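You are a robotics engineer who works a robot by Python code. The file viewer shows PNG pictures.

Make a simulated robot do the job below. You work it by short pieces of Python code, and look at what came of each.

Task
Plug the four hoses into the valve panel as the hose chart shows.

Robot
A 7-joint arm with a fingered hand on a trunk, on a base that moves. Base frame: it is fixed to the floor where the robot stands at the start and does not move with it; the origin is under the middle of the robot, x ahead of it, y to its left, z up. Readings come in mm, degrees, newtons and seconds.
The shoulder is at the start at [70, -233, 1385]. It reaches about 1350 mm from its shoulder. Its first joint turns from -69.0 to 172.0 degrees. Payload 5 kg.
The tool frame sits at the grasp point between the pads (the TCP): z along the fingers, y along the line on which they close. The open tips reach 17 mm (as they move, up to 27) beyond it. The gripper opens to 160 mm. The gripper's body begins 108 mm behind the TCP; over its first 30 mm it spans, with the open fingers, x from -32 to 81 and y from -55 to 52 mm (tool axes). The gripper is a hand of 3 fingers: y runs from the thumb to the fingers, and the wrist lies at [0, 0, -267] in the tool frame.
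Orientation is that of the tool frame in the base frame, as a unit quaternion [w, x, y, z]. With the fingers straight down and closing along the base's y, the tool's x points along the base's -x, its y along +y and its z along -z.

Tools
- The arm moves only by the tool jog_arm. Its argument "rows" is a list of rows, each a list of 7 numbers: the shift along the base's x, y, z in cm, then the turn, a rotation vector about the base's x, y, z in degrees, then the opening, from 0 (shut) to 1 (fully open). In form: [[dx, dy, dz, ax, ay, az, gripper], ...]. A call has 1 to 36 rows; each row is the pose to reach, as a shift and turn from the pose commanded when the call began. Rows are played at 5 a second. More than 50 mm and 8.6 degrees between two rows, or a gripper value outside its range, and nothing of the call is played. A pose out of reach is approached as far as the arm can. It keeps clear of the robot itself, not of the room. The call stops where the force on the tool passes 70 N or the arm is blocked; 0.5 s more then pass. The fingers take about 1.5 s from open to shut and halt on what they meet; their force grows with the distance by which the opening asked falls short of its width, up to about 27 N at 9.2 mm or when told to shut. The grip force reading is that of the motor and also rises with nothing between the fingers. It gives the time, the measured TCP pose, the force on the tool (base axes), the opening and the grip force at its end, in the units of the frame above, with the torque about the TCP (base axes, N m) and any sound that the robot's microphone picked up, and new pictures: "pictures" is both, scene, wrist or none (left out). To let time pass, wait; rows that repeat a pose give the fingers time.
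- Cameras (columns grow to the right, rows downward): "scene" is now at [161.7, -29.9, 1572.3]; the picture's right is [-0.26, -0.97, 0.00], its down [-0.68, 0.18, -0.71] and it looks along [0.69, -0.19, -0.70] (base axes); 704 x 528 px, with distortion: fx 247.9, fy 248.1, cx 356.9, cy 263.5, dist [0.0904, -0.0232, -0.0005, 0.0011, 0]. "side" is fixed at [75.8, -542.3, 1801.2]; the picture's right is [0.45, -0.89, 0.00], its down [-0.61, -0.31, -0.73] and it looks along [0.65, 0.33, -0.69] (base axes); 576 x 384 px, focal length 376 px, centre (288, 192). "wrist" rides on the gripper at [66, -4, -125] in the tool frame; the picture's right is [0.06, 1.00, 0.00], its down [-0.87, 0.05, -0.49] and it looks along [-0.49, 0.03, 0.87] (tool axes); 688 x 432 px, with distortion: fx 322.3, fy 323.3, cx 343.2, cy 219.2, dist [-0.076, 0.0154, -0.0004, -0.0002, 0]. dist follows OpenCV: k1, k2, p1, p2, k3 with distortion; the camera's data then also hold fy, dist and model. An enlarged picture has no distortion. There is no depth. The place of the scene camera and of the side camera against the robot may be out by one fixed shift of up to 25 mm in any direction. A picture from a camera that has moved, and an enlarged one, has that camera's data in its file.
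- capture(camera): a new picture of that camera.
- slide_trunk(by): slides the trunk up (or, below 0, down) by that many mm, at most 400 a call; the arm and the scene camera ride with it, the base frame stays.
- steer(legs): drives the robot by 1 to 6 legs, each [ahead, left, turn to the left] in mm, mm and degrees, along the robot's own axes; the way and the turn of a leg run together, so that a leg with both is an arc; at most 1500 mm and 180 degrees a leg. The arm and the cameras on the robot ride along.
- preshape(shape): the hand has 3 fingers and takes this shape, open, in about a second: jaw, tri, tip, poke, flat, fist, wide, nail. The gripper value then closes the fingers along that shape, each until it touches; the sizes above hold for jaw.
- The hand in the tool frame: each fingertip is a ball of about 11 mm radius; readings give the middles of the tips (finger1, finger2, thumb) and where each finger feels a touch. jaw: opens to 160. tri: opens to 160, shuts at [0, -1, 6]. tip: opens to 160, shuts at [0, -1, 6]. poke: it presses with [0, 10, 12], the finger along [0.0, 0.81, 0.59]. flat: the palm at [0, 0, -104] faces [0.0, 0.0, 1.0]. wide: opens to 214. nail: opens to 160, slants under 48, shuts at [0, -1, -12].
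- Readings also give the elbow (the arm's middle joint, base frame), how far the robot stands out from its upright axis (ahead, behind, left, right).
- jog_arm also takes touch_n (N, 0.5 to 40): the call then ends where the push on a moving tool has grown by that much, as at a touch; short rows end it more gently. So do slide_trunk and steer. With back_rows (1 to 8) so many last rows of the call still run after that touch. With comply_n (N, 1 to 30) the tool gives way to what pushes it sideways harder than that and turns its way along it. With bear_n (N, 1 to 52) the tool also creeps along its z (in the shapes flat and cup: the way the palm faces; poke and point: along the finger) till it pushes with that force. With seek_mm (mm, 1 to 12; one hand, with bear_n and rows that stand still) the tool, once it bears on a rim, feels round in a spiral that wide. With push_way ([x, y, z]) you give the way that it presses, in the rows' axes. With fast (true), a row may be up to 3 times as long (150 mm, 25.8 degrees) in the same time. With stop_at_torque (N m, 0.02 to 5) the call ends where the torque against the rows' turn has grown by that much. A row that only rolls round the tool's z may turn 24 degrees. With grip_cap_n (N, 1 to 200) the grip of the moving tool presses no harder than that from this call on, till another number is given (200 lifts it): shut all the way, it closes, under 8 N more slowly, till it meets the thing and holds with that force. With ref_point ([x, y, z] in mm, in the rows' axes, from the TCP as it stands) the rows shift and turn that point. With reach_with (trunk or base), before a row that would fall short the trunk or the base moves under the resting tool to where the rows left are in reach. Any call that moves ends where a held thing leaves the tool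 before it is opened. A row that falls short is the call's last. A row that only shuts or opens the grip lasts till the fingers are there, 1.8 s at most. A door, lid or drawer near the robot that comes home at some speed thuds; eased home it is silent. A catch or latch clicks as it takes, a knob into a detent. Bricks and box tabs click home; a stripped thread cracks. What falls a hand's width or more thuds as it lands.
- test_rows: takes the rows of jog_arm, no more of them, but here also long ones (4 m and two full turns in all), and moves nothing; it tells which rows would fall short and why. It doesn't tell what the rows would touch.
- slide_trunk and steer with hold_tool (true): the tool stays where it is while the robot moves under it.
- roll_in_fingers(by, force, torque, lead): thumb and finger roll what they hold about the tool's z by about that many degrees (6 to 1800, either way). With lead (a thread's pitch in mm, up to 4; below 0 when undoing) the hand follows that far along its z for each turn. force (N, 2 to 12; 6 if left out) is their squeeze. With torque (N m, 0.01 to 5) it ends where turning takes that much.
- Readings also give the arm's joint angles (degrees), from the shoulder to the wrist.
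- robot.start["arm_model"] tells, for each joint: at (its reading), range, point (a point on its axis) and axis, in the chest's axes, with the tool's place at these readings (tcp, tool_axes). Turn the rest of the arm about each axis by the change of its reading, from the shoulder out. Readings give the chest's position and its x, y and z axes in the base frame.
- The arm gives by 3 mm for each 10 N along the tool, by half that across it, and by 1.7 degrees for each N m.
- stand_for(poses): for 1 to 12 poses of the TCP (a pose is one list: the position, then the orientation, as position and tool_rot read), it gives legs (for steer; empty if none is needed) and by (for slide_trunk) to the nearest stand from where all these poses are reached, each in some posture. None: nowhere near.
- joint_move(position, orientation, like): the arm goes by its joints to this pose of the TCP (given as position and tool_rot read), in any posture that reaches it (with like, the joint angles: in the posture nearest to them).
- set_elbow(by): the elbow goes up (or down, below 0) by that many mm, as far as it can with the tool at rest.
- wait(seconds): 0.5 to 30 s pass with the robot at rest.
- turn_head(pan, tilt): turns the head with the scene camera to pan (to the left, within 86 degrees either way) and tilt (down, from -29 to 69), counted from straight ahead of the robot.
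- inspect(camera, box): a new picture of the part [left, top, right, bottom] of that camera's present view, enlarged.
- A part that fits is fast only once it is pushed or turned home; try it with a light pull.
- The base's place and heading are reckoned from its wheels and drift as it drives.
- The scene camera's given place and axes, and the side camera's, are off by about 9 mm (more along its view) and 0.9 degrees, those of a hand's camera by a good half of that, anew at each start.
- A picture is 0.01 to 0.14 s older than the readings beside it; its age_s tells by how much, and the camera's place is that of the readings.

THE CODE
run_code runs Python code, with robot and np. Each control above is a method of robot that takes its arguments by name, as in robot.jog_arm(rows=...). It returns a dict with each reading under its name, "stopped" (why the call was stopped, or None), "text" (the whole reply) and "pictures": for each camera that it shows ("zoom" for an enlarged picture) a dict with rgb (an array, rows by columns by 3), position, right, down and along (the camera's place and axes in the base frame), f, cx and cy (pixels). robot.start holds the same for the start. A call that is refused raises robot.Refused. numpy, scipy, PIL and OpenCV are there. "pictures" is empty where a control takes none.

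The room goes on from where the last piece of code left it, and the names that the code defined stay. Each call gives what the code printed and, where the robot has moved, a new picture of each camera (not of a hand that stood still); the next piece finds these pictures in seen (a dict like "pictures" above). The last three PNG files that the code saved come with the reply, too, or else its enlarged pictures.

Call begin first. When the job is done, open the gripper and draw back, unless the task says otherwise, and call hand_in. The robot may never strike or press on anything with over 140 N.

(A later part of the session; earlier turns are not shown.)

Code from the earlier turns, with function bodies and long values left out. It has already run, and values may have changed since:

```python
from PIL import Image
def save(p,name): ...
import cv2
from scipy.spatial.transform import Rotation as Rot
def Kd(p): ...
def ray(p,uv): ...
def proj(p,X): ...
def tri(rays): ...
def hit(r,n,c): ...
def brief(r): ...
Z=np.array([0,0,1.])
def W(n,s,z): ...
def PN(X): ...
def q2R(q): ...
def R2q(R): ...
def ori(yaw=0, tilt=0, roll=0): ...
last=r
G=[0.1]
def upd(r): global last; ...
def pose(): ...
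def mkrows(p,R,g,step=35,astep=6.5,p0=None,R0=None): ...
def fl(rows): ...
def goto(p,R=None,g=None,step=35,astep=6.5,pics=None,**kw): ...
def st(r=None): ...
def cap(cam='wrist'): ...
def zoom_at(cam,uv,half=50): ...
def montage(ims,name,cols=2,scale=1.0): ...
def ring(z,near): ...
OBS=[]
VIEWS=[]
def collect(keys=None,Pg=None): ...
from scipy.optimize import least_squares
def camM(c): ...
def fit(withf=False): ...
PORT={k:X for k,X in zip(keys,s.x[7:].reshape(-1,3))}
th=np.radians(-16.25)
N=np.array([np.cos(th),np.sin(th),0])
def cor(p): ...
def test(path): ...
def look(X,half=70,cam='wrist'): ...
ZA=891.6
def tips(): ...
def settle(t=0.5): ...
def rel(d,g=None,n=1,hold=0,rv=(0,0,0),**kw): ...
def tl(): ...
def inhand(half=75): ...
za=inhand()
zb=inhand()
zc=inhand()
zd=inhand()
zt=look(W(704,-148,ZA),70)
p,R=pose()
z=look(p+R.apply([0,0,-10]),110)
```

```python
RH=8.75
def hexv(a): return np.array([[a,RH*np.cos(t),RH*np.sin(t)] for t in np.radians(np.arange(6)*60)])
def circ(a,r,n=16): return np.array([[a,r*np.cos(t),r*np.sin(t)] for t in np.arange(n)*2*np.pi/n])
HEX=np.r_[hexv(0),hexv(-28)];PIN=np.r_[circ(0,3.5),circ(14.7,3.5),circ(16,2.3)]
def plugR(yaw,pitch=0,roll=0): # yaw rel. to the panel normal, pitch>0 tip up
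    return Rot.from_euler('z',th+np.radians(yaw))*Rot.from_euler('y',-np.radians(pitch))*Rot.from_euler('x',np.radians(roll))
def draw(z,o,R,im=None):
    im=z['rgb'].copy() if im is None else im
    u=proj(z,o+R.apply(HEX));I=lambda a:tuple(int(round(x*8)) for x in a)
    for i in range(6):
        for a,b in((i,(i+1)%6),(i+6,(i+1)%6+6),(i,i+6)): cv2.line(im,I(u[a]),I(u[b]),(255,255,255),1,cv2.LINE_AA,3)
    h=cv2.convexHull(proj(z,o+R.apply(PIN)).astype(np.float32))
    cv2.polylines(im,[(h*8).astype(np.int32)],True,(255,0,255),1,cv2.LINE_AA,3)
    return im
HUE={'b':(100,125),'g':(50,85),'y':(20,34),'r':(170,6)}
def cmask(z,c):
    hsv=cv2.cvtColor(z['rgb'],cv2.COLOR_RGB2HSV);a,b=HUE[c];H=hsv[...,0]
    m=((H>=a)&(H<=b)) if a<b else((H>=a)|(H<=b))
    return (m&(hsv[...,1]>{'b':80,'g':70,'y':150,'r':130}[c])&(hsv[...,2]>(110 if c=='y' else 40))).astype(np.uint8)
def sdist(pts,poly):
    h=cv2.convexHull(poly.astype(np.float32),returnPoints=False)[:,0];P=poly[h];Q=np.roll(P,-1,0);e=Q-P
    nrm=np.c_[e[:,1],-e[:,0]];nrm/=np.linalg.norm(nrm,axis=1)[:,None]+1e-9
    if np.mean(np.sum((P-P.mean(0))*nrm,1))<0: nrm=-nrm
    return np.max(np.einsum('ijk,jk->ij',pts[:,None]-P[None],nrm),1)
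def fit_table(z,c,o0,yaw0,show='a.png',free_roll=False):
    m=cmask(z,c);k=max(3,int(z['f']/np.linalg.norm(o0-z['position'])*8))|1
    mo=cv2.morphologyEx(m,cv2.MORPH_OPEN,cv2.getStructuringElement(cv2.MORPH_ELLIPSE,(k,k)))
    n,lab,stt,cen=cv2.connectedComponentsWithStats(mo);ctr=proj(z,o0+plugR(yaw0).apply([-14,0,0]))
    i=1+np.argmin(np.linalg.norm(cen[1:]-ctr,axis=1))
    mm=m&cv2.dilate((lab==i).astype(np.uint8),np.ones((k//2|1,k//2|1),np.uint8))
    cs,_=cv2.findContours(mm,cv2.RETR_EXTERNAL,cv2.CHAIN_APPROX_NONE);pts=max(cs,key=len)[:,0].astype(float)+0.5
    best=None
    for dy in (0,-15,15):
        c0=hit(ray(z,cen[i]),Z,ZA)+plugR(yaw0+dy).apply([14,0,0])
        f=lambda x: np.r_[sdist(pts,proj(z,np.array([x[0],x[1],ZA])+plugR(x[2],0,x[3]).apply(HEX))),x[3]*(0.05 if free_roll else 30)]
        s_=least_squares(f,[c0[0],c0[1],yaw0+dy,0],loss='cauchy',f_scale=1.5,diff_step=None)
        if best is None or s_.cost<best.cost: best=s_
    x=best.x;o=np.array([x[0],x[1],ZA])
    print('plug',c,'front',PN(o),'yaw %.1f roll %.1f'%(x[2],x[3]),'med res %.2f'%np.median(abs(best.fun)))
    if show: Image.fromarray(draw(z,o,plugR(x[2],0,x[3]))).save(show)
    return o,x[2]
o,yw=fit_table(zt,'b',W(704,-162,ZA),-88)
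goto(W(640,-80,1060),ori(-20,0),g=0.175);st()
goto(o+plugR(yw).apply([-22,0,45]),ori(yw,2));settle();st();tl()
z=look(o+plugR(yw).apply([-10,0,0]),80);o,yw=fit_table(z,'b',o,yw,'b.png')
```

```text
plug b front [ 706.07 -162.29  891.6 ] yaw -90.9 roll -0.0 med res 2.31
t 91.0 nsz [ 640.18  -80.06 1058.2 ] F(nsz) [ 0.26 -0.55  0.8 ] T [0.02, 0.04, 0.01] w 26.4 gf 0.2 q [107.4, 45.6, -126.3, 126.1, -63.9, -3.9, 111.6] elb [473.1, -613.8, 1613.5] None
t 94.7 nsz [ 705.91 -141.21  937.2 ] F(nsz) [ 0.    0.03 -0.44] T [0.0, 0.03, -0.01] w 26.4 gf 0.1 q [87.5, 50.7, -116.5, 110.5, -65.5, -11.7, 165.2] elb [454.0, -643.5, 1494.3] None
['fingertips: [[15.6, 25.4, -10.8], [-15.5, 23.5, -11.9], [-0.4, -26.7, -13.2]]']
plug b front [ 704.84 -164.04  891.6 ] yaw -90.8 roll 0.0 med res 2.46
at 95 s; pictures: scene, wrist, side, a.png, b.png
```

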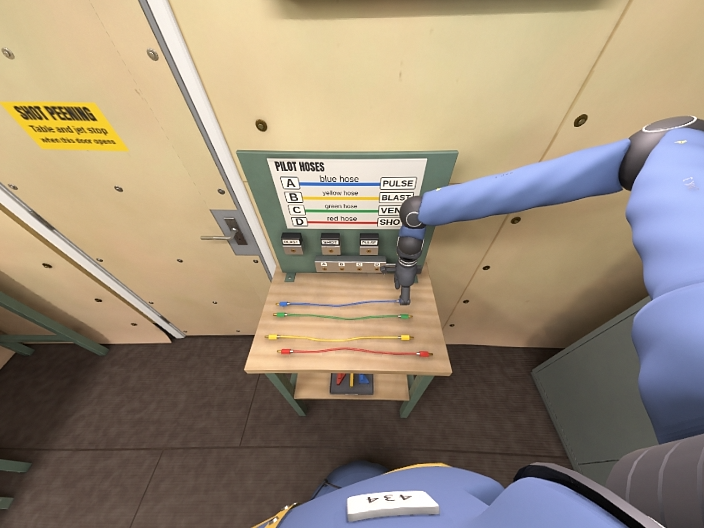

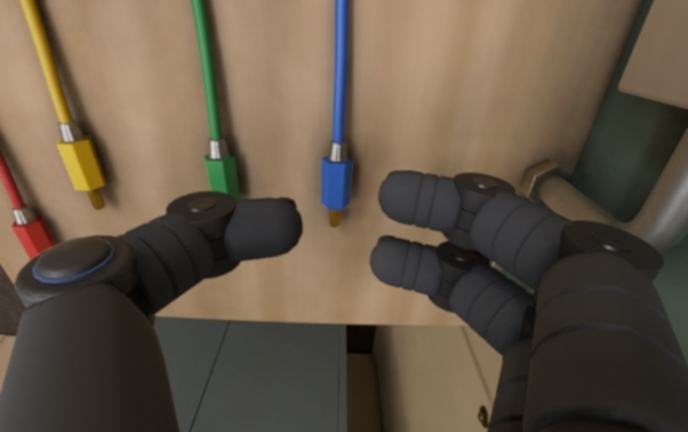

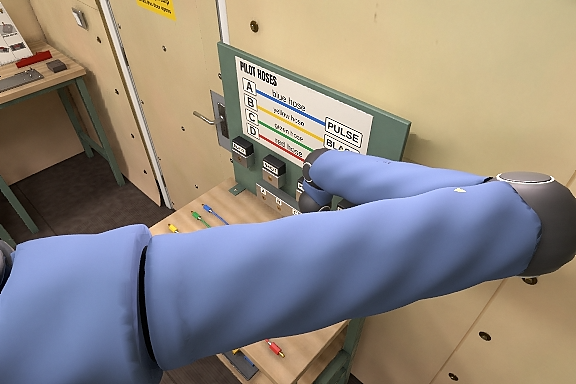

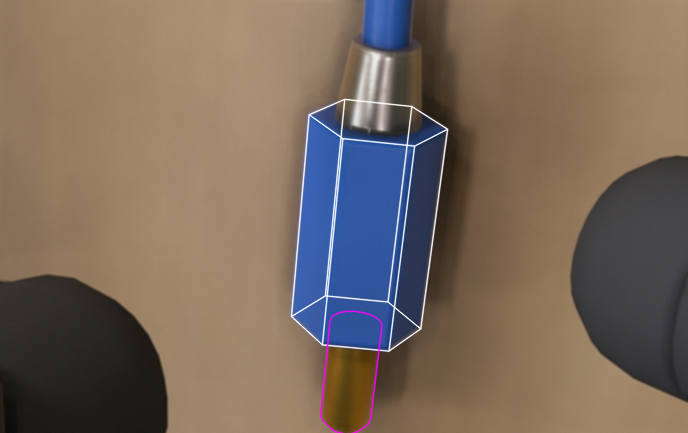

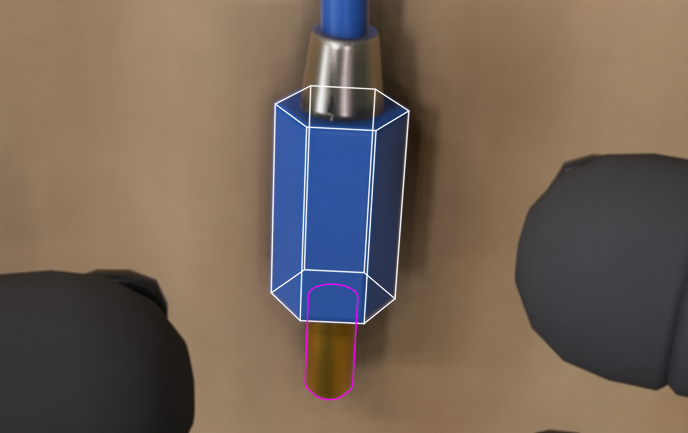

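```python
o=W(705.4,-163,ZA)
tgt=o+plugR(yw).apply([-22,0,0])
goto(np.r_[tgt[:2],898],ori(yw,0),step=15);settle();st()
goto(np.r_[tgt[:2],876],ori(yw,0),step=2,touch_n=2);settle();st();tl()
z0=inhand(85)
rel((0,0,0),hold=2,bear_n=3);st();tl()
rel((0,0,0),g=0,hold=3,bear_n=3,grip_cap_n=5);settle();st();tl()
z1=inhand(85)
rel((0,0,10),n=2);settle();st();tl()
z2=inhand(85)
settle(4);st();tl();z3=inhand(85)
montage([z['rgb'] for z in (z0,z1,z2,z3)],'a.png')
```

```text
t 96.3 nsz [ 705.95 -140.26  898.3 ] F(nsz) [ 0.12 -0.52 -0.41] T [0.01, 0.01, 0.02] w 26.4 gf 0.1 q [83.7, 50.9, -116.4, 108.5, -61.3, -14.0, 162.3] elb [448.5, -646.8, 1468.4] None
STOP stopped in row 12: the force on the tool changed by as much as was asked; the commanded pose now lies on the row's line, as far along as the tool got
t 99.9 nsz [ 706.6  -140.69  880.1 ] F(nsz) [-0.06 -0.19  0.29] T [0.02, -0.01, -0.03] w 26.6 gf 0.1 q [83.0, 50.2, -117.5, 106.9, -59.6, -13.6, 161.3] elb [451.0, -643.5, 1459.0] None
['fingertips: [[15.3, 25.3, -12.5], [-15.5, 23.5, -11.9], [-0.4, -26.7, -13.2]]']
t 100.6 nsz [ 706.3  -140.37  879.6 ] F(nsz) [-0.07 -0.68  2.18] T [0.02, 0.0, 0.01] w 27.1 gf 0.1 q [82.9, 50.1, -117.4, 106.8, -59.6, -13.6, 161.3] elb [449.4, -640.9, 1462.1] None
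['fingertips: [[15.0, 23.9, -12.3], [-15.5, 23.5, -11.9], [-0.4, -26.7, -13.2]]', 'touch: [[15.4, 18.8, -0.6], [-15.4, 18.8, -0.7], [-0.2, -25.1, -0.4]]']
t 102.4 nsz [ 705.54 -139.55  878.4 ] F(nsz) [ 0.07 -0.03  3.66] T [0.04, -0.02, -0.03] w 11.0 gf 4.8 q [82.9, 50.1, -117.4, 106.8, -59.6, -13.7, 161.3] elb [449.4, -640.9, 1462.1] None
['fingertips: [[15.6, 11.9, -12.1], [-14.9, 16.8, -11.9], [0.2, -18.8, -13.6]]', 'touch: [[14.1, 5.5, -8.4], [-15.0, 12.0, -5.3], [-0.2, -10.6, -8.3]]']
t 103.8 nsz [ 705.83 -140.19  887.  ] F(nsz) [ 0.03 -0.    0.25] T [-0.01, -0.01, -0.02] w 10.9 gf 4.7 q [83.4, 50.5, -117.0, 107.6, -60.4, -13.5, 161.7] elb [447.7, -646.3, 1463.7] None
['fingertips: [[15.6, 10.7, -12.8], [-14.9, 16.8, -11.9], [0.7, -19.5, -12.8]]', 'touch: [[13.9, 2.2, -11.2], [-15.7, 7.9, -9.5], [-0.6, -8.9, -9.0]]']
t 107.8 nsz [ 705.83 -140.19  887.  ] F(nsz) [ 0.05 -0.04 -0.15] T [0.02, -0.01, 0.02] w 10.9 gf 4.8 q [83.4, 50.5, -117.0, 107.6, -60.4, -13.5, 161.7] elb [447.7, -646.3, 1463.7] None
['fingertips: [[15.6, 10.7, -12.8], [-14.9, 16.8, -11.9], [0.7, -19.5, -12.8]]', 'touch: [[14.3, 1.5, -10.8], [-15.6, 8.9, -10.4], [0.3, -9.3, -8.6]]']
at 108 s; pictures: scene, wrist, side, a.png
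```

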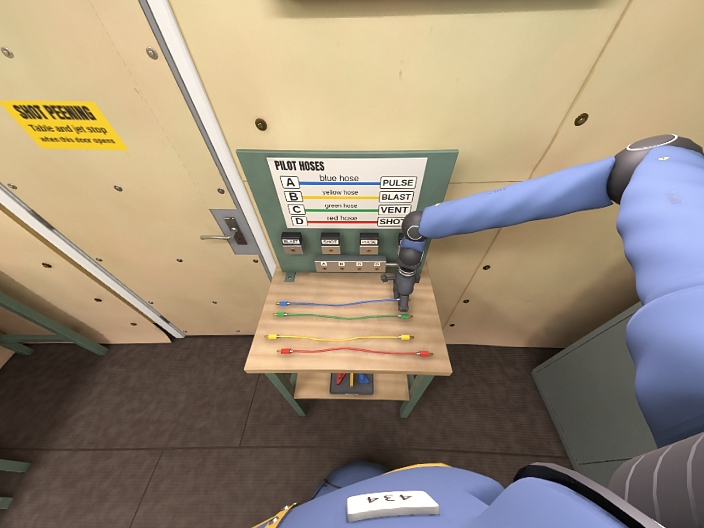

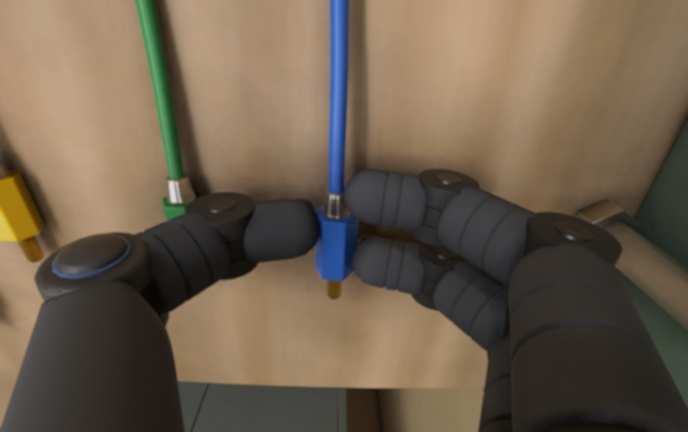

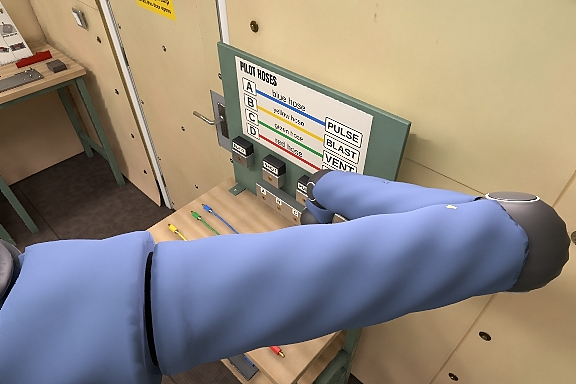

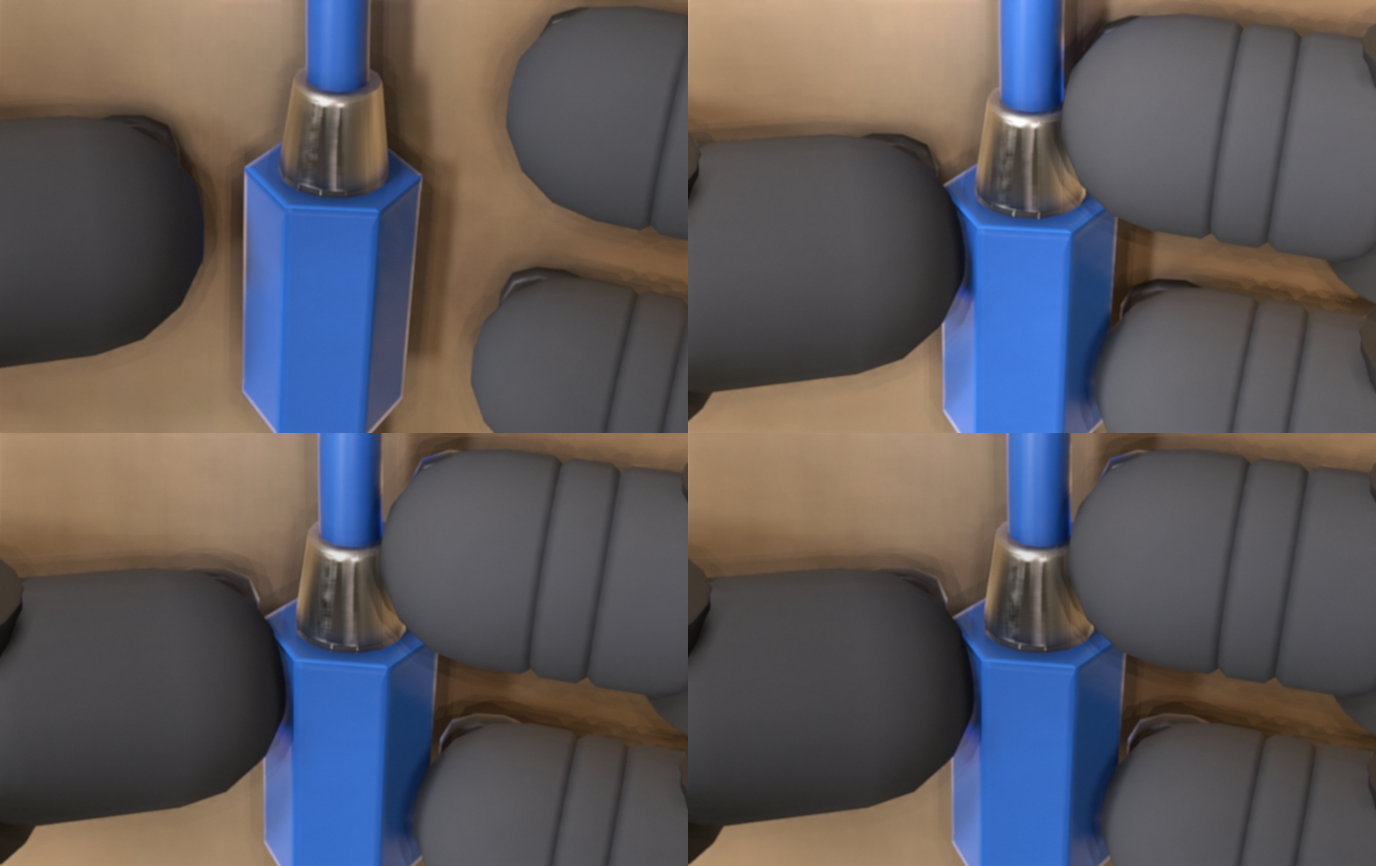

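```python
CP=np.mean([v['R'].inv().apply(cor(v['cam'])['position']-v['p']) for v in VIEWS],0)
CM=np.mean([v['R'].inv().apply(camM(cor(v['cam']))) for v in VIEWS],0);u_,_,vt=np.linalg.svd(CM);CM=u_@vt
print(CP,CM)
def toolcam(z):
    q=dict(z);q['position']=CP;q['right'],q['down'],q['along']=CM;return q
def hz(box=(222,180,462,331)):
    return toolcam(robot.inspect(camera='wrist',box=list(box))['pictures']['zoom'])
from scipy.ndimage import map_coordinates,gaussian_filter
RT0=Rot.from_matrix(np.diag([-1,1,-1.]))
def hpose(x): # front-face centre in tool frame; yaw (to +y), pitch (tip toward -z = up), roll
    return np.array(x[:3]),RT0*Rot.from_euler('z',np.radians(x[3]))*Rot.from_euler('y',-np.radians(x[4]))*Rot.from_euler('x',np.radians(x[5]))
def model_edges(o,R,cam):
    c=R.inv().apply(cam-o);E=[]
    vis=[]
    for i in range(6):
        t=np.radians(i*60+30);vis.append(np.array([0,np.cos(t),np.sin(t)])@c>7.58+8)
    V=hexv(0);B=hexv(-28)
    for i in range(6):
        if vis[i] or vis[i-1]: E.append((V[i],B[i],14))
        if vis[i]:
            E.append((V[i],V[(i+1)%6],7));E.append((B[i],B[(i+1)%6],5))
    a=np.arctan2(c[2],c[1])
    for sg in(1,-1):
        d=np.array([0,np.cos(a+sg*np.pi/2),np.sin(a+sg*np.pi/2)])*3.5
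        E.append((d+[5.5,0,0],d+[14,0,0],10))
    d=np.array([0,np.cos(a),np.sin(a)]);e=np.array([0,-np.sin(a),np.cos(a)])
    E.append((np.array([14.9,0,0])+d*3.3+e*1.3,np.array([14.9,0,0])+d*3.3-e*1.3,4))
    return E
def edgefit(z,x0,posef,sig,ranges=(14,9,6,4,3)):
    im=z['rgb'].astype(float);ims=[gaussian_filter(im[...,k],1.2) for k in range(3)]
    hsv=cv2.cvtColor(z['rgb'],cv2.COLOR_RGB2HSV)
    occ=((hsv[...,1]<60)&(hsv[...,2]<140))|(hsv[...,2]<50)
    occ=cv2.dilate(cv2.morphologyEx(occ.astype(np.uint8),cv2.MORPH_OPEN,np.ones((7,7),np.uint8)),np.ones((13,13),np.uint8))
    x=np.array(x0,float);x0=x.copy();H,Wd=occ.shape
    for rg in ranges:
        o,R=posef(x);P=[];Nn=[];T=[]
        for a,b,n in model_edges(o,R,z['position']):
            ua,ub=proj(z,o+R.apply([a,b]));t=(ub-ua)/np.linalg.norm(ub-ua);nr=np.array([-t[1],t[0]])
            for f in (np.arange(n)+1)/(n+1):
                m=a+(b-a)*f;u=proj(z,o+R.apply(m))
                if not(rg+3<u[0]<Wd-rg-3 and rg+3<u[1]<H-rg-3) or occ[int(u[1]),int(u[0])]: continue
                ds=np.arange(-rg-1,rg+1.01,0.5);pr=0
                for dt in(-2,0,2):
                    q=u+ds[:,None]*nr+dt*t-0.5
                    pr=pr+np.array([map_coordinates(c,[q[:,1],q[:,0]],order=1) for c in ims])/3
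                g=np.linalg.norm(pr[:,4:]-pr[:,:-4],axis=0);dd=ds[2:-2];j=np.argmax(g*np.exp(-.5*(dd/rg)**2))
                if g[j]<4: continue
                P.append(m);Nn.append(nr);T.append(u+dd[j]*nr)
        P,Nn,T=map(np.array,(P,Nn,T))
        def f(x):
            o,R=posef(x);return np.r_[np.sum((proj(z,o+R.apply(P))-T)*Nn,1),(x-x0)/sig*2]
        s_=least_squares(f,x,loss='soft_l1',f_scale=1.0);x=s_.x
    return x,np.median(abs(s_.fun[:len(P)])),len(P)
HX=np.array([-22,-1,-12,0,0,0.])
def fit_hand(x0=None,show='a.png',starts=((0,0,0),(3,0,0),(-3,0,0),(0,3,0),(0,-3,0),(0,0,10),(0,0,-10))):
    global HX,HZ
    HZ=z=hz();x0=HX if x0 is None else np.array(x0,float);best=None
    for dx,dyaw,dr in starts:
        x,r_,n=edgefit(z,x0+[dx,0,0,dyaw,0,dr],hpose,np.array([5,5,1.5,10,5,15]))
        sc=r_/n
        if best is None or sc<best[0]: best=(sc,x,r_,n)
    HX=best[1];o,R=hpose(HX)
    print('in hand',HX,'res %.2f n %d'%best[2:],'tip',o+R.apply([16,0,0]))
    if show: montage([z['rgb'],draw(z,o,R)],show)
fit_hand(show='a.png')
rel((0,0,0),hold=3,grip_cap_n=12);settle(3);st();tl()
fit_hand(show='b.png')
```

```text
[  64.5    -1.76 -126.84] [[ 0.05  1.   -0.01]
 [-0.87  0.04 -0.49]
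 [-0.49  0.03  0.87]]
in hand [-23.46   0.3  -14.73   1.03  -0.27   5.85] res 0.54 n 80 tip [-39.46   0.59 -14.65]
t 111.7 nsz [ 705.83 -140.19  887.  ] F(nsz) [ 0.1   0.19 -0.22] T [0.01, 0.01, -0.02] w 8.1 gf 12.0 q [83.4, 50.5, -117.0, 107.6, -60.4, -13.5, 161.7] elb [450.6, -646.4, 1464.7] None
['fingertips: [[15.6, 10.7, -12.8], [-14.9, 16.7, -12.0], [-0.2, -18.3, -12.9]]', 'touch: [[14.3, 1.9, -10.8], [-14.4, 7.4, -9.6], [-0.4, -10.2, -8.6]]']
in hand [-22.7    0.08 -15.16   0.69  -0.93   6.57] res 0.50 n 75 tip [-38.7    0.28 -14.9 ]
at 112 s; pictures: scene, wrist, side, a.png, b.png
```

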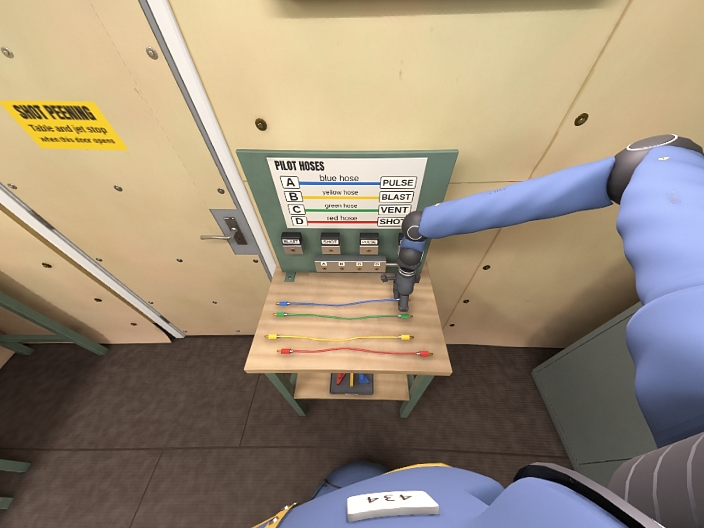

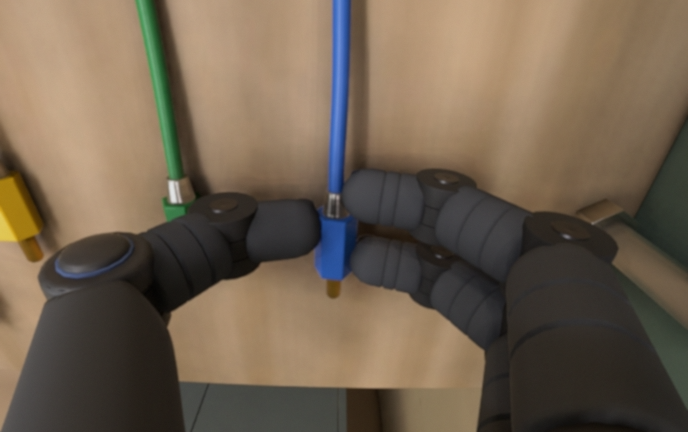

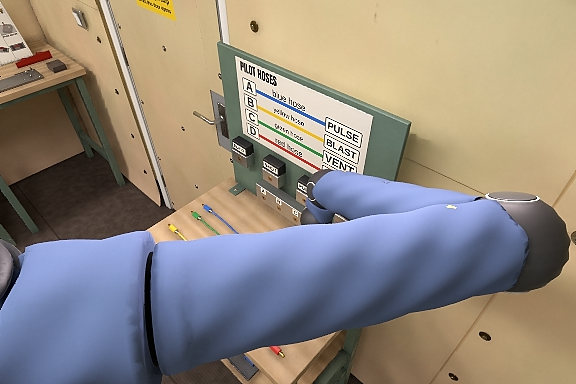

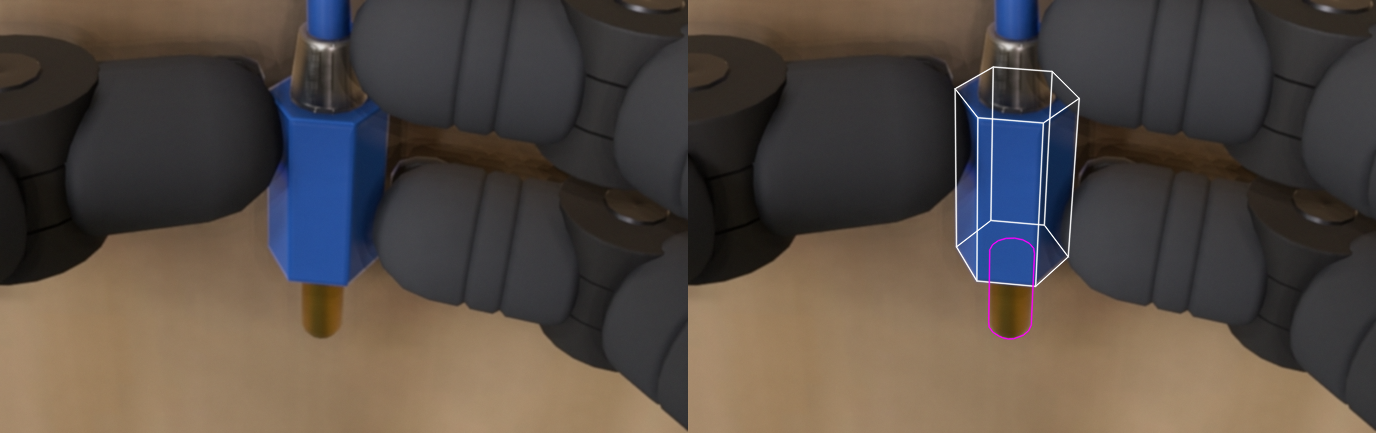

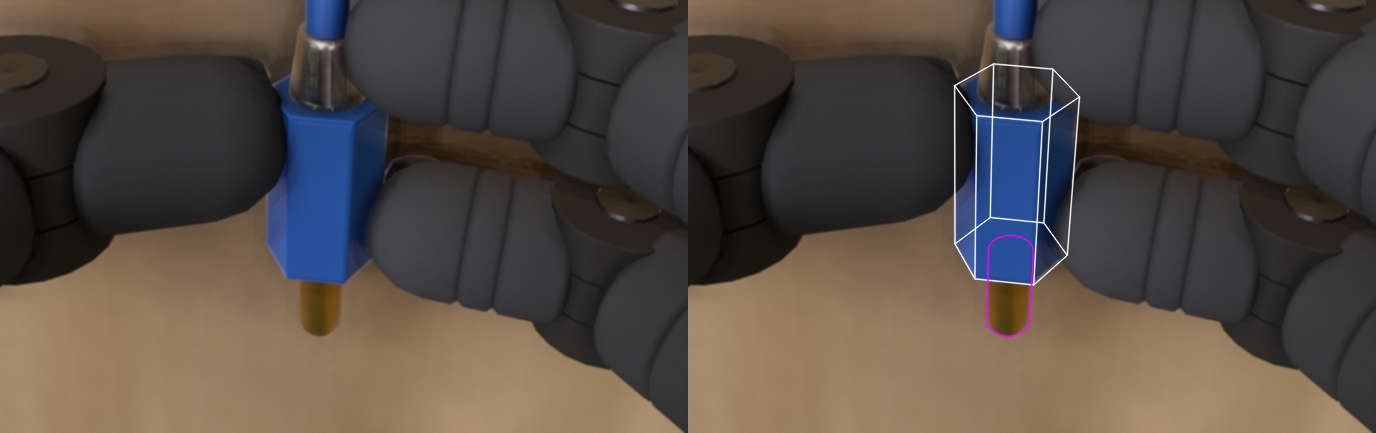

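```python
def sc(name='b.png',box=(225,215,475,385)):
    z=robot.inspect(camera='scene',box=list(box))['pictures']['zoom'];save(z,name);return z
goto(W(705,-130,960),ori(-80,0),step=15,astep=4);st();tl()
goto(W(715,-80,985),ori(-20,0),step=15,astep=4);settle();st();tl();sc('a.png')
goto(W(720,0,985),ori(0,0),step=15,astep=4);settle();st();tl();sc('b.png')
fit_hand(show='c.png')
```

```text
t 113.1 nsz [ 705.76 -129.59  959.8 ] F(nsz) [ 0.04  0.22 -0.4 ] T [-0.03, 0.0, -0.02] w 8.1 gf 12.3 q [88.9, 51.5, -115.5, 112.3, -65.8, -10.8, 155.0] elb [444.4, -653.2, 1502.9] None
['fingertips: [[15.6, 10.7, -12.8], [-14.9, 16.7, -12.0], [-0.2, -18.3, -12.9]]', 'touch: [[14.8, 1.9, -10.8], [-15.4, 7.9, -10.3], [0.0, -10.4, -8.5]]']
t 117.1 nsz [714.16 -79.43 986.  ] F(nsz) [-0.06  0.02 -0.1 ] T [0.0, 0.01, 0.02] w 8.0 gf 11.6 q [94.0, 46.1, -118.8, 112.2, -64.6, -7.3, 100.2] elb [482.2, -614.2, 1534.2] None
['fingertips: [[15.6, 10.7, -12.8], [-14.9, 16.7, -12.0], [-0.2, -18.3, -12.9]]', 'touch: [[14.7, 2.0, -11.1], [-15.1, 7.0, -10.1], [0.6, -9.9, -8.6]]']
t 119.2 nsz [719.05   0.64 985.1 ] F(nsz) [-0.02 -0.06  0.05] T [-0.04, 0.01, 0.0] w 8.0 gf 12.1 q [94.6, 37.2, -119.6, 108.4, -63.5, -5.0, 85.4] elb [538.5, -543.5, 1541.3] None
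['fingertips: [[15.6, 10.7, -12.8], [-14.9, 16.7, -12.0], [-0.2, -18.3, -12.9]]', 'touch: [[13.3, 1.8, -11.2], [-15.2, 8.2, -10.1], [0.5, -10.0, -8.8]]']
in hand [-22.    -0.09 -16.12   0.5   -1.     5.02] res 0.47 n 64 tip [-38.     0.05 -15.84]
at 119 s; pictures: scene, wrist, side, a.png, b.png, c.png
```

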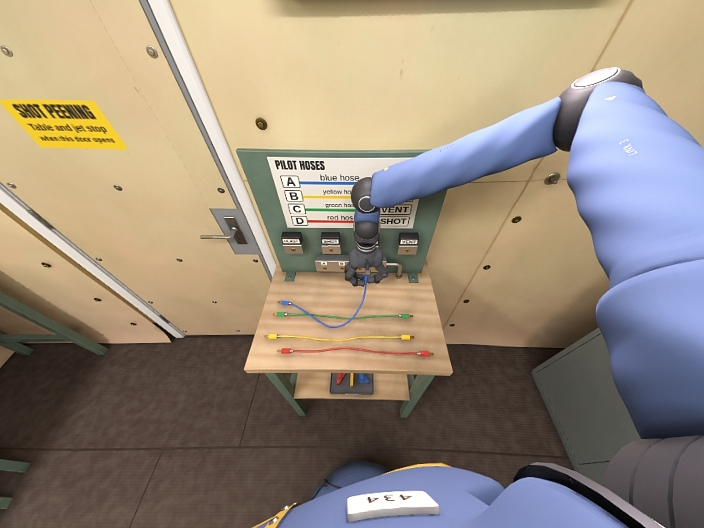

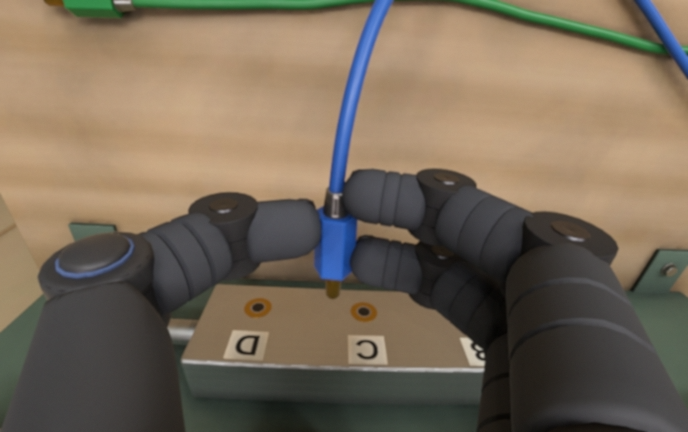

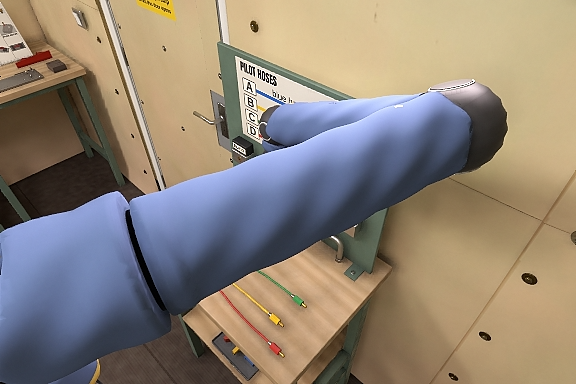

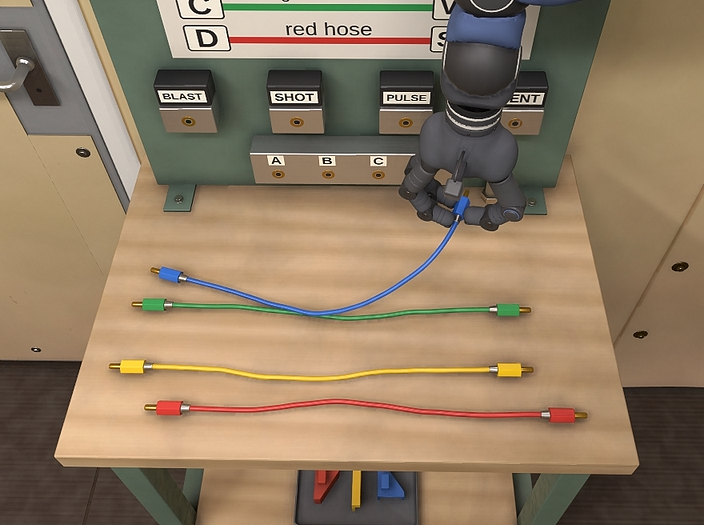

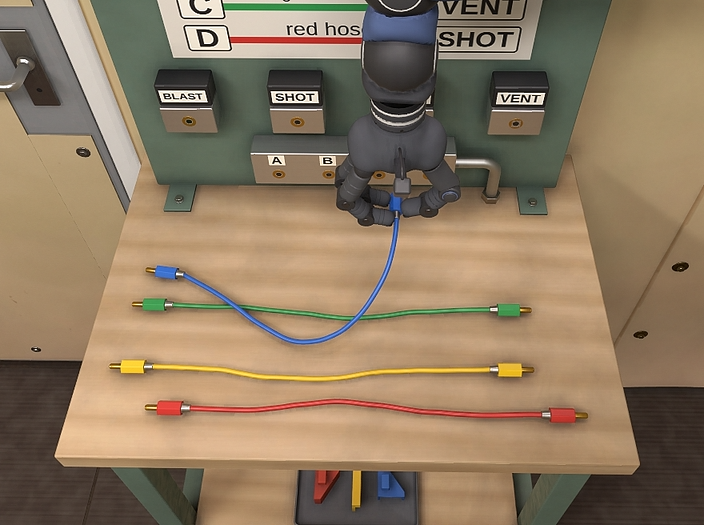

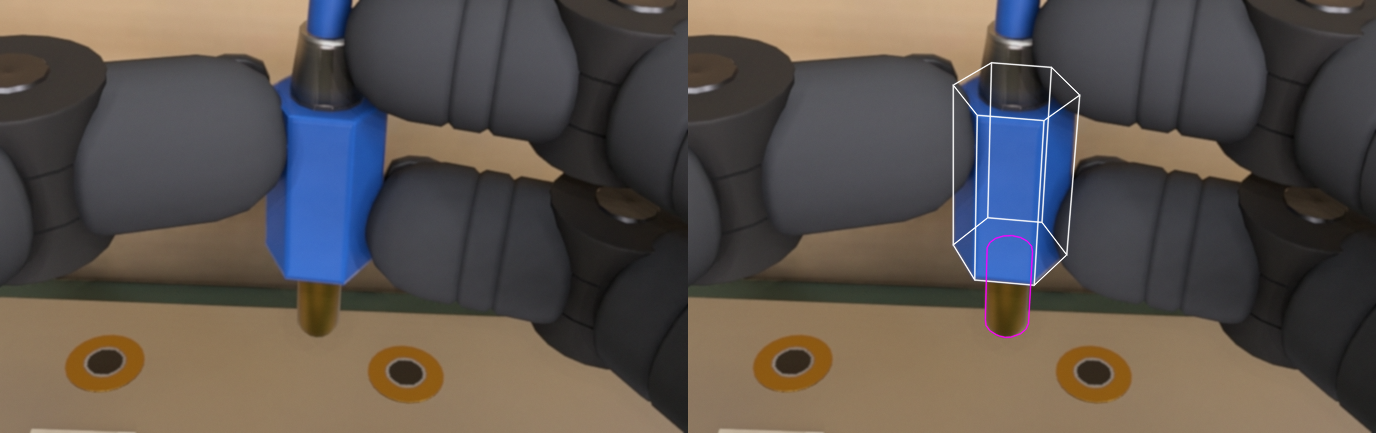

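```python
PS={'A':161.4,'B':91.3,'C':21.2,'D':-48.9,'BLAST':266.2,'SHOT':126.2,'PULSE':-13.8,'VENT':-153.9}
PT={k:W(811.5,v,955 if len(k)==1 else 1060.4) for k,v in PS.items()}
def tip_tool():
    o,R=hpose(HX);return o+R.apply([16,0,0])
def port_pose(k,gap,tilt=3,off=(0,0)):
    R=ori(-HX[3]*YS,tilt)
    return PT[k]+W(-gap,off[0],off[1])-R.apply(tip_tool()),R
o_,R_=hpose([0,0,0,5,0,0]);print(PN((ori(0,0)*R_).apply([1,0,0])));YS=1
goto(W(735,90,970),ori(0,2),step=15);sc('a.png')
HX[2]=-13.5;HX[0]=-24
p,R=port_pose('A',15);goto(p,R,step=12);settle();st();tl()
fit_hand(x0=HX,show='c.png');sc('b.png')
def port_tool(k):
    p,R=pose();X=R.inv().apply(PT[k]-p);e=ring(HZ,proj(HZ,X))
    if e is None: print('no ring');return None
    nt=R.inv().apply(N);Y=hit(ray(HZ,(e[0][0],e[0][1])),nt,nt@X)
    print('port in tool: predicted',X,'seen',Y,' seen-pred nsz',PN(R.apply(Y-X)),'ring dia',e[1][1]/HZ['f']*((Y-CP)@CM[2]),' port-tip nsz',PN(R.apply(Y-tip_tool())));return Y
port_tool('A')
```

```text
[1.   0.09 0.  ]
t 123.4 nsz [756.82 161.22 938.6 ] F(nsz) [ 0.1  -0.13  0.17] T [0.0, 0.01, 0.0] w 8.0 gf 11.9 q [88.6, 20.8, -116.7, 92.3, -62.5, -5.5, 87.8] elb [605.4, -399.6, 1499.7] None
['fingertips: [[15.6, 10.7, -12.8], [-14.9, 16.7, -12.0], [-0.2, -18.3, -12.9]]', 'touch: [[13.6, 2.3, -11.0], [-15.2, 8.5, -10.1], [-0.1, -10.2, -9.1]]']
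in hand [-22.14  -0.03 -15.7    0.7   -1.61   4.72] res 0.44 n 57 tip [-38.14   0.16 -15.25]
no ring
at 123 s; pictures: scene, wrist, side, a.png, c.png, b.png
```

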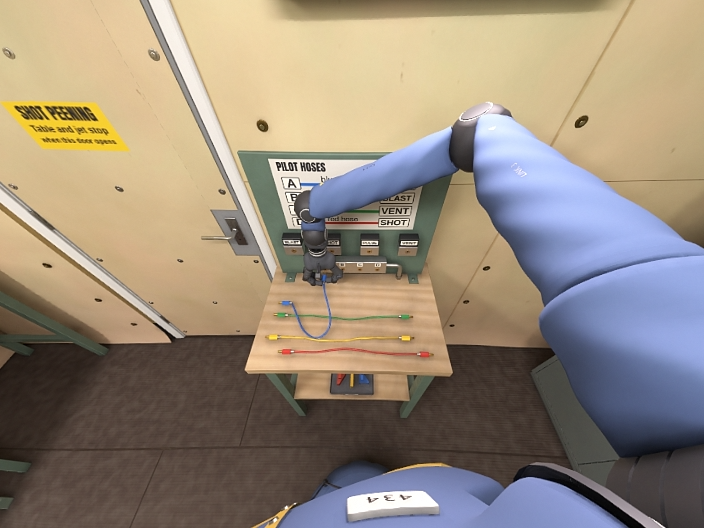

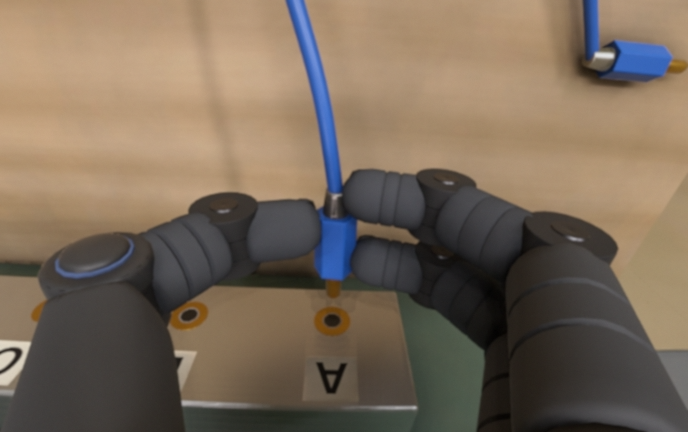

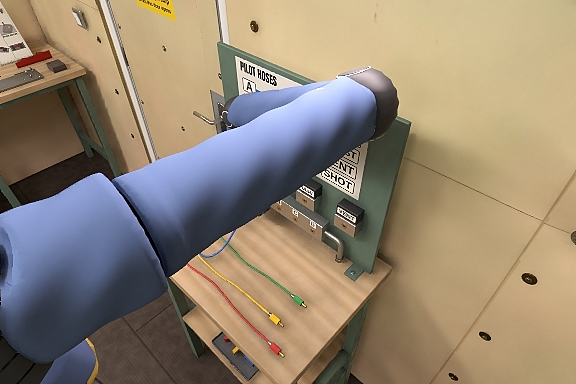

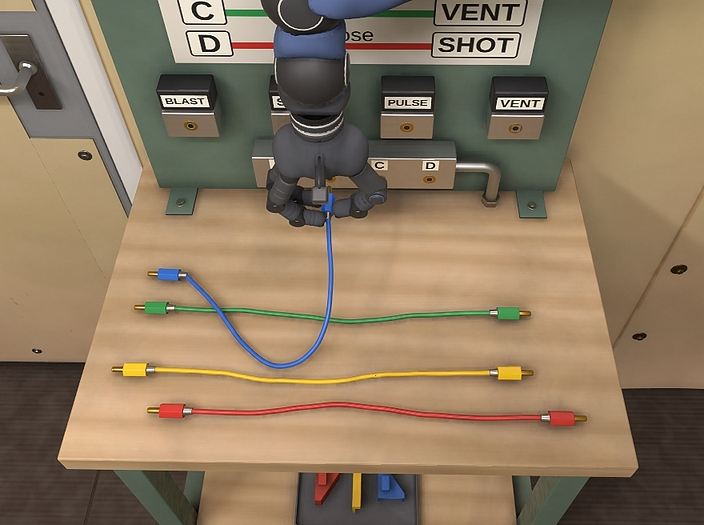

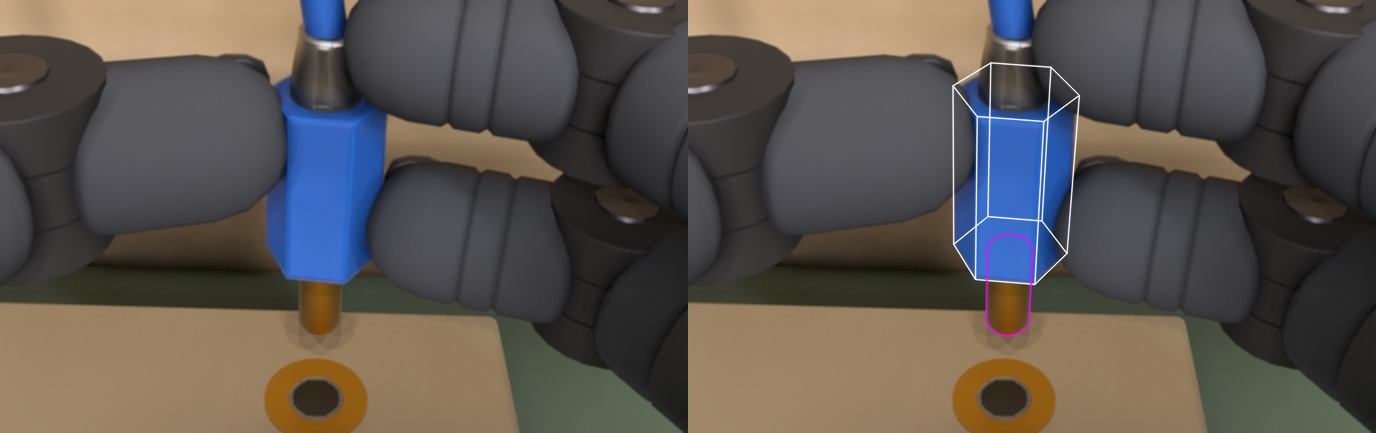

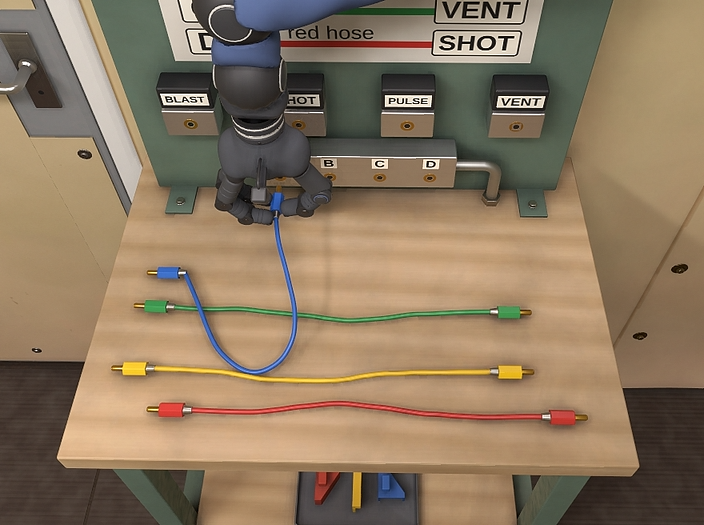

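```python
def port_tool(k,show=None):
    p,R=pose();X=R.inv().apply(PT[k]-p)
    c=dict(cap());c=toolcam(c);uv=proj(c,X)
    z=toolcam(zoom_at('wrist',uv-[0,10],70));e=ring(z,proj(z,X))
    if show: Image.fromarray(draw(z,*hpose(HX))).save(show)
    if e is None: print('no ring');return None
    nt=R.inv().apply(N);Y=hit(ray(z,(e[0][0],e[0][1])),nt,nt@X)
    print('seen-pred nsz',PN(R.apply(Y-X)),'ring dia %.2f'%(e[1][1]/z['f']*((Y-CP)@CM[2])),' port-tip nsz',PN(R.apply(Y-tip_tool())));return Y
port_tool('A','a.png')
print([ (o['k'],round(o['e'][1][1]/o['f']*((PORT[o['k']]-cor(VIEWS[o['v']]['cam'])['position'])@cor(VIEWS[o['v']]['cam'])['along']),2)) for o in OBS if abs(o['xy'][0])<0.15])
```

```text
seen-pred nsz [ 0.   -0.23  1.48] ring dia 17.70  port-tip nsz [17.34  0.11  0.77]
[('SHOT', np.float64(17.62)), ('A', np.float64(17.49)), ('B', np.float64(17.65)), ('SHOT', np.float64(18.03)), ('A', np.float64(17.64)), ('B', np.float64(17.76)), ('C', np.float64(17.77)), ('PULSE', np.float64(18.53)), ('D', np.float64(17.62)), ('B', np.float64(17.55)), ('C', np.float64(17.51)), ('A', np.float64(19.19)), ('B', np.float64(18.58)), ('B', np.float64(17.59)), ('C', np.float64(17.65)), ('B', np.float64(17.57)), ('C', np.float64(17.82)), ('B', np.float64(18.24)), ('C', np.float64(18.99))]
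at 123 s; pictures: a.png
```

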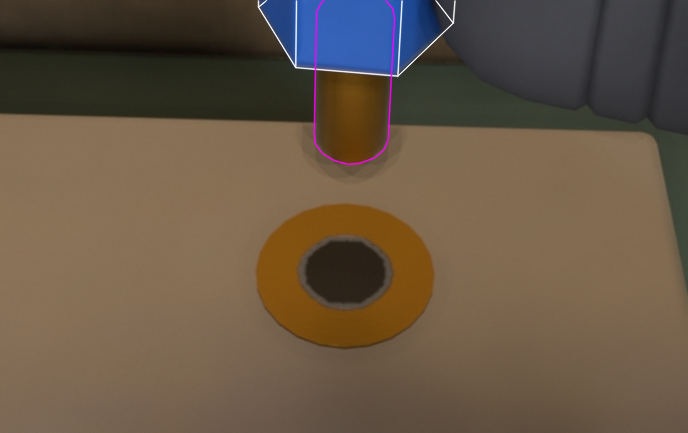

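```python
def ins(k):
    p,R=pose();d=PN(p+R.apply(tip_tool())-PT[k]);print('tip rel port',d);return d
rel((14,0,0.8),n=5,touch_n=3);settle();st();ins('A');za=hz((222,195,462,346))
rel((11,0,0),n=11,touch_n=3);settle();st();ins('A');tl();zb=hz((222,195,462,346))
montage([za['rgb'],zb['rgb']],'a.png');print(last['text'])
```

```text
t 125.4 nsz [771.38 161.3  939.  ] F(nsz) [ 0.17  0.02 -0.46] T [0.0, 0.02, -0.04] w 8.0 gf 12.6 q [88.5, 20.7, -116.5, 90.5, -62.4, -4.8, 86.3] elb [605.0, -399.1, 1496.2] None
tip rel port [-2.78 -0.26  1.12]
STOP stopped in row 9: the force on the tool changed by as much as was asked; the commanded pose now lies on the row's line, as far along as the tool got
t 128.2 nsz [777.02 163.05 939.7 ] F(nsz) [-0.43  0.23  1.05] T [0.01, -0.05, 0.03] w 8.0 gf 12.0 q [88.5, 20.6, -116.4, 89.7, -62.5, -4.5, 85.7] elb [606.8, -398.2, 1499.8] None
tip rel port [2.82 1.48 1.89]
['fingertips: [[15.6, 10.7, -12.8], [-14.9, 16.7, -12.0], [-0.2, -18.3, -12.9]]', 'touch: [[14.2, 1.4, -10.1], [-15.2, 8.1, -9.8], [0.2, -9.8, -8.8]]']
time: 128.2
position: [791.6, -60.9, 939.7]
tool_rot: [0.026, 0.144, 0.989, 0.0]
force: [0.0, 0.7, 1.1]
mean force: [-0.35, 0.34, 1.05]
wrist_torque: [0.01, -0.05, 0.03]
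grip_width: 8.0
grasp_force: 12.0
shape: nail
fingertips: [[15.6, 10.7, -12.8], [-14.9, 16.7, -12.0], [-0.2, -18.3, -12.9]]
touch: [[14.2, 1.4, -10.1], [-15.2, 8.1, -9.8], [0.2, -9.8, -8.8]]
joint angles: [88.5, 20.6, -116.4, 89.7, -62.5, -4.5, 85.7]
elbow: [606.8, -398.2, 1499.8]
trunk travel left (down, up): [-919.0, 21.0]
robot x, y, heading: [1.4, 3.1, -0.1]
stands out: [844.0, 280.0, 280.0, 499.0]
chest position: [7.3, -3.4, 1529.3]
chest axes: [[1.0, 0.0, -0.0051], [0.0, 1.0, 0.0027], [0.0051, -0.0027, 1.0]]
head pan, tilt: [-15.1, 47.9]
at 128 s; pictures: scene, wrist, side, a.png
```

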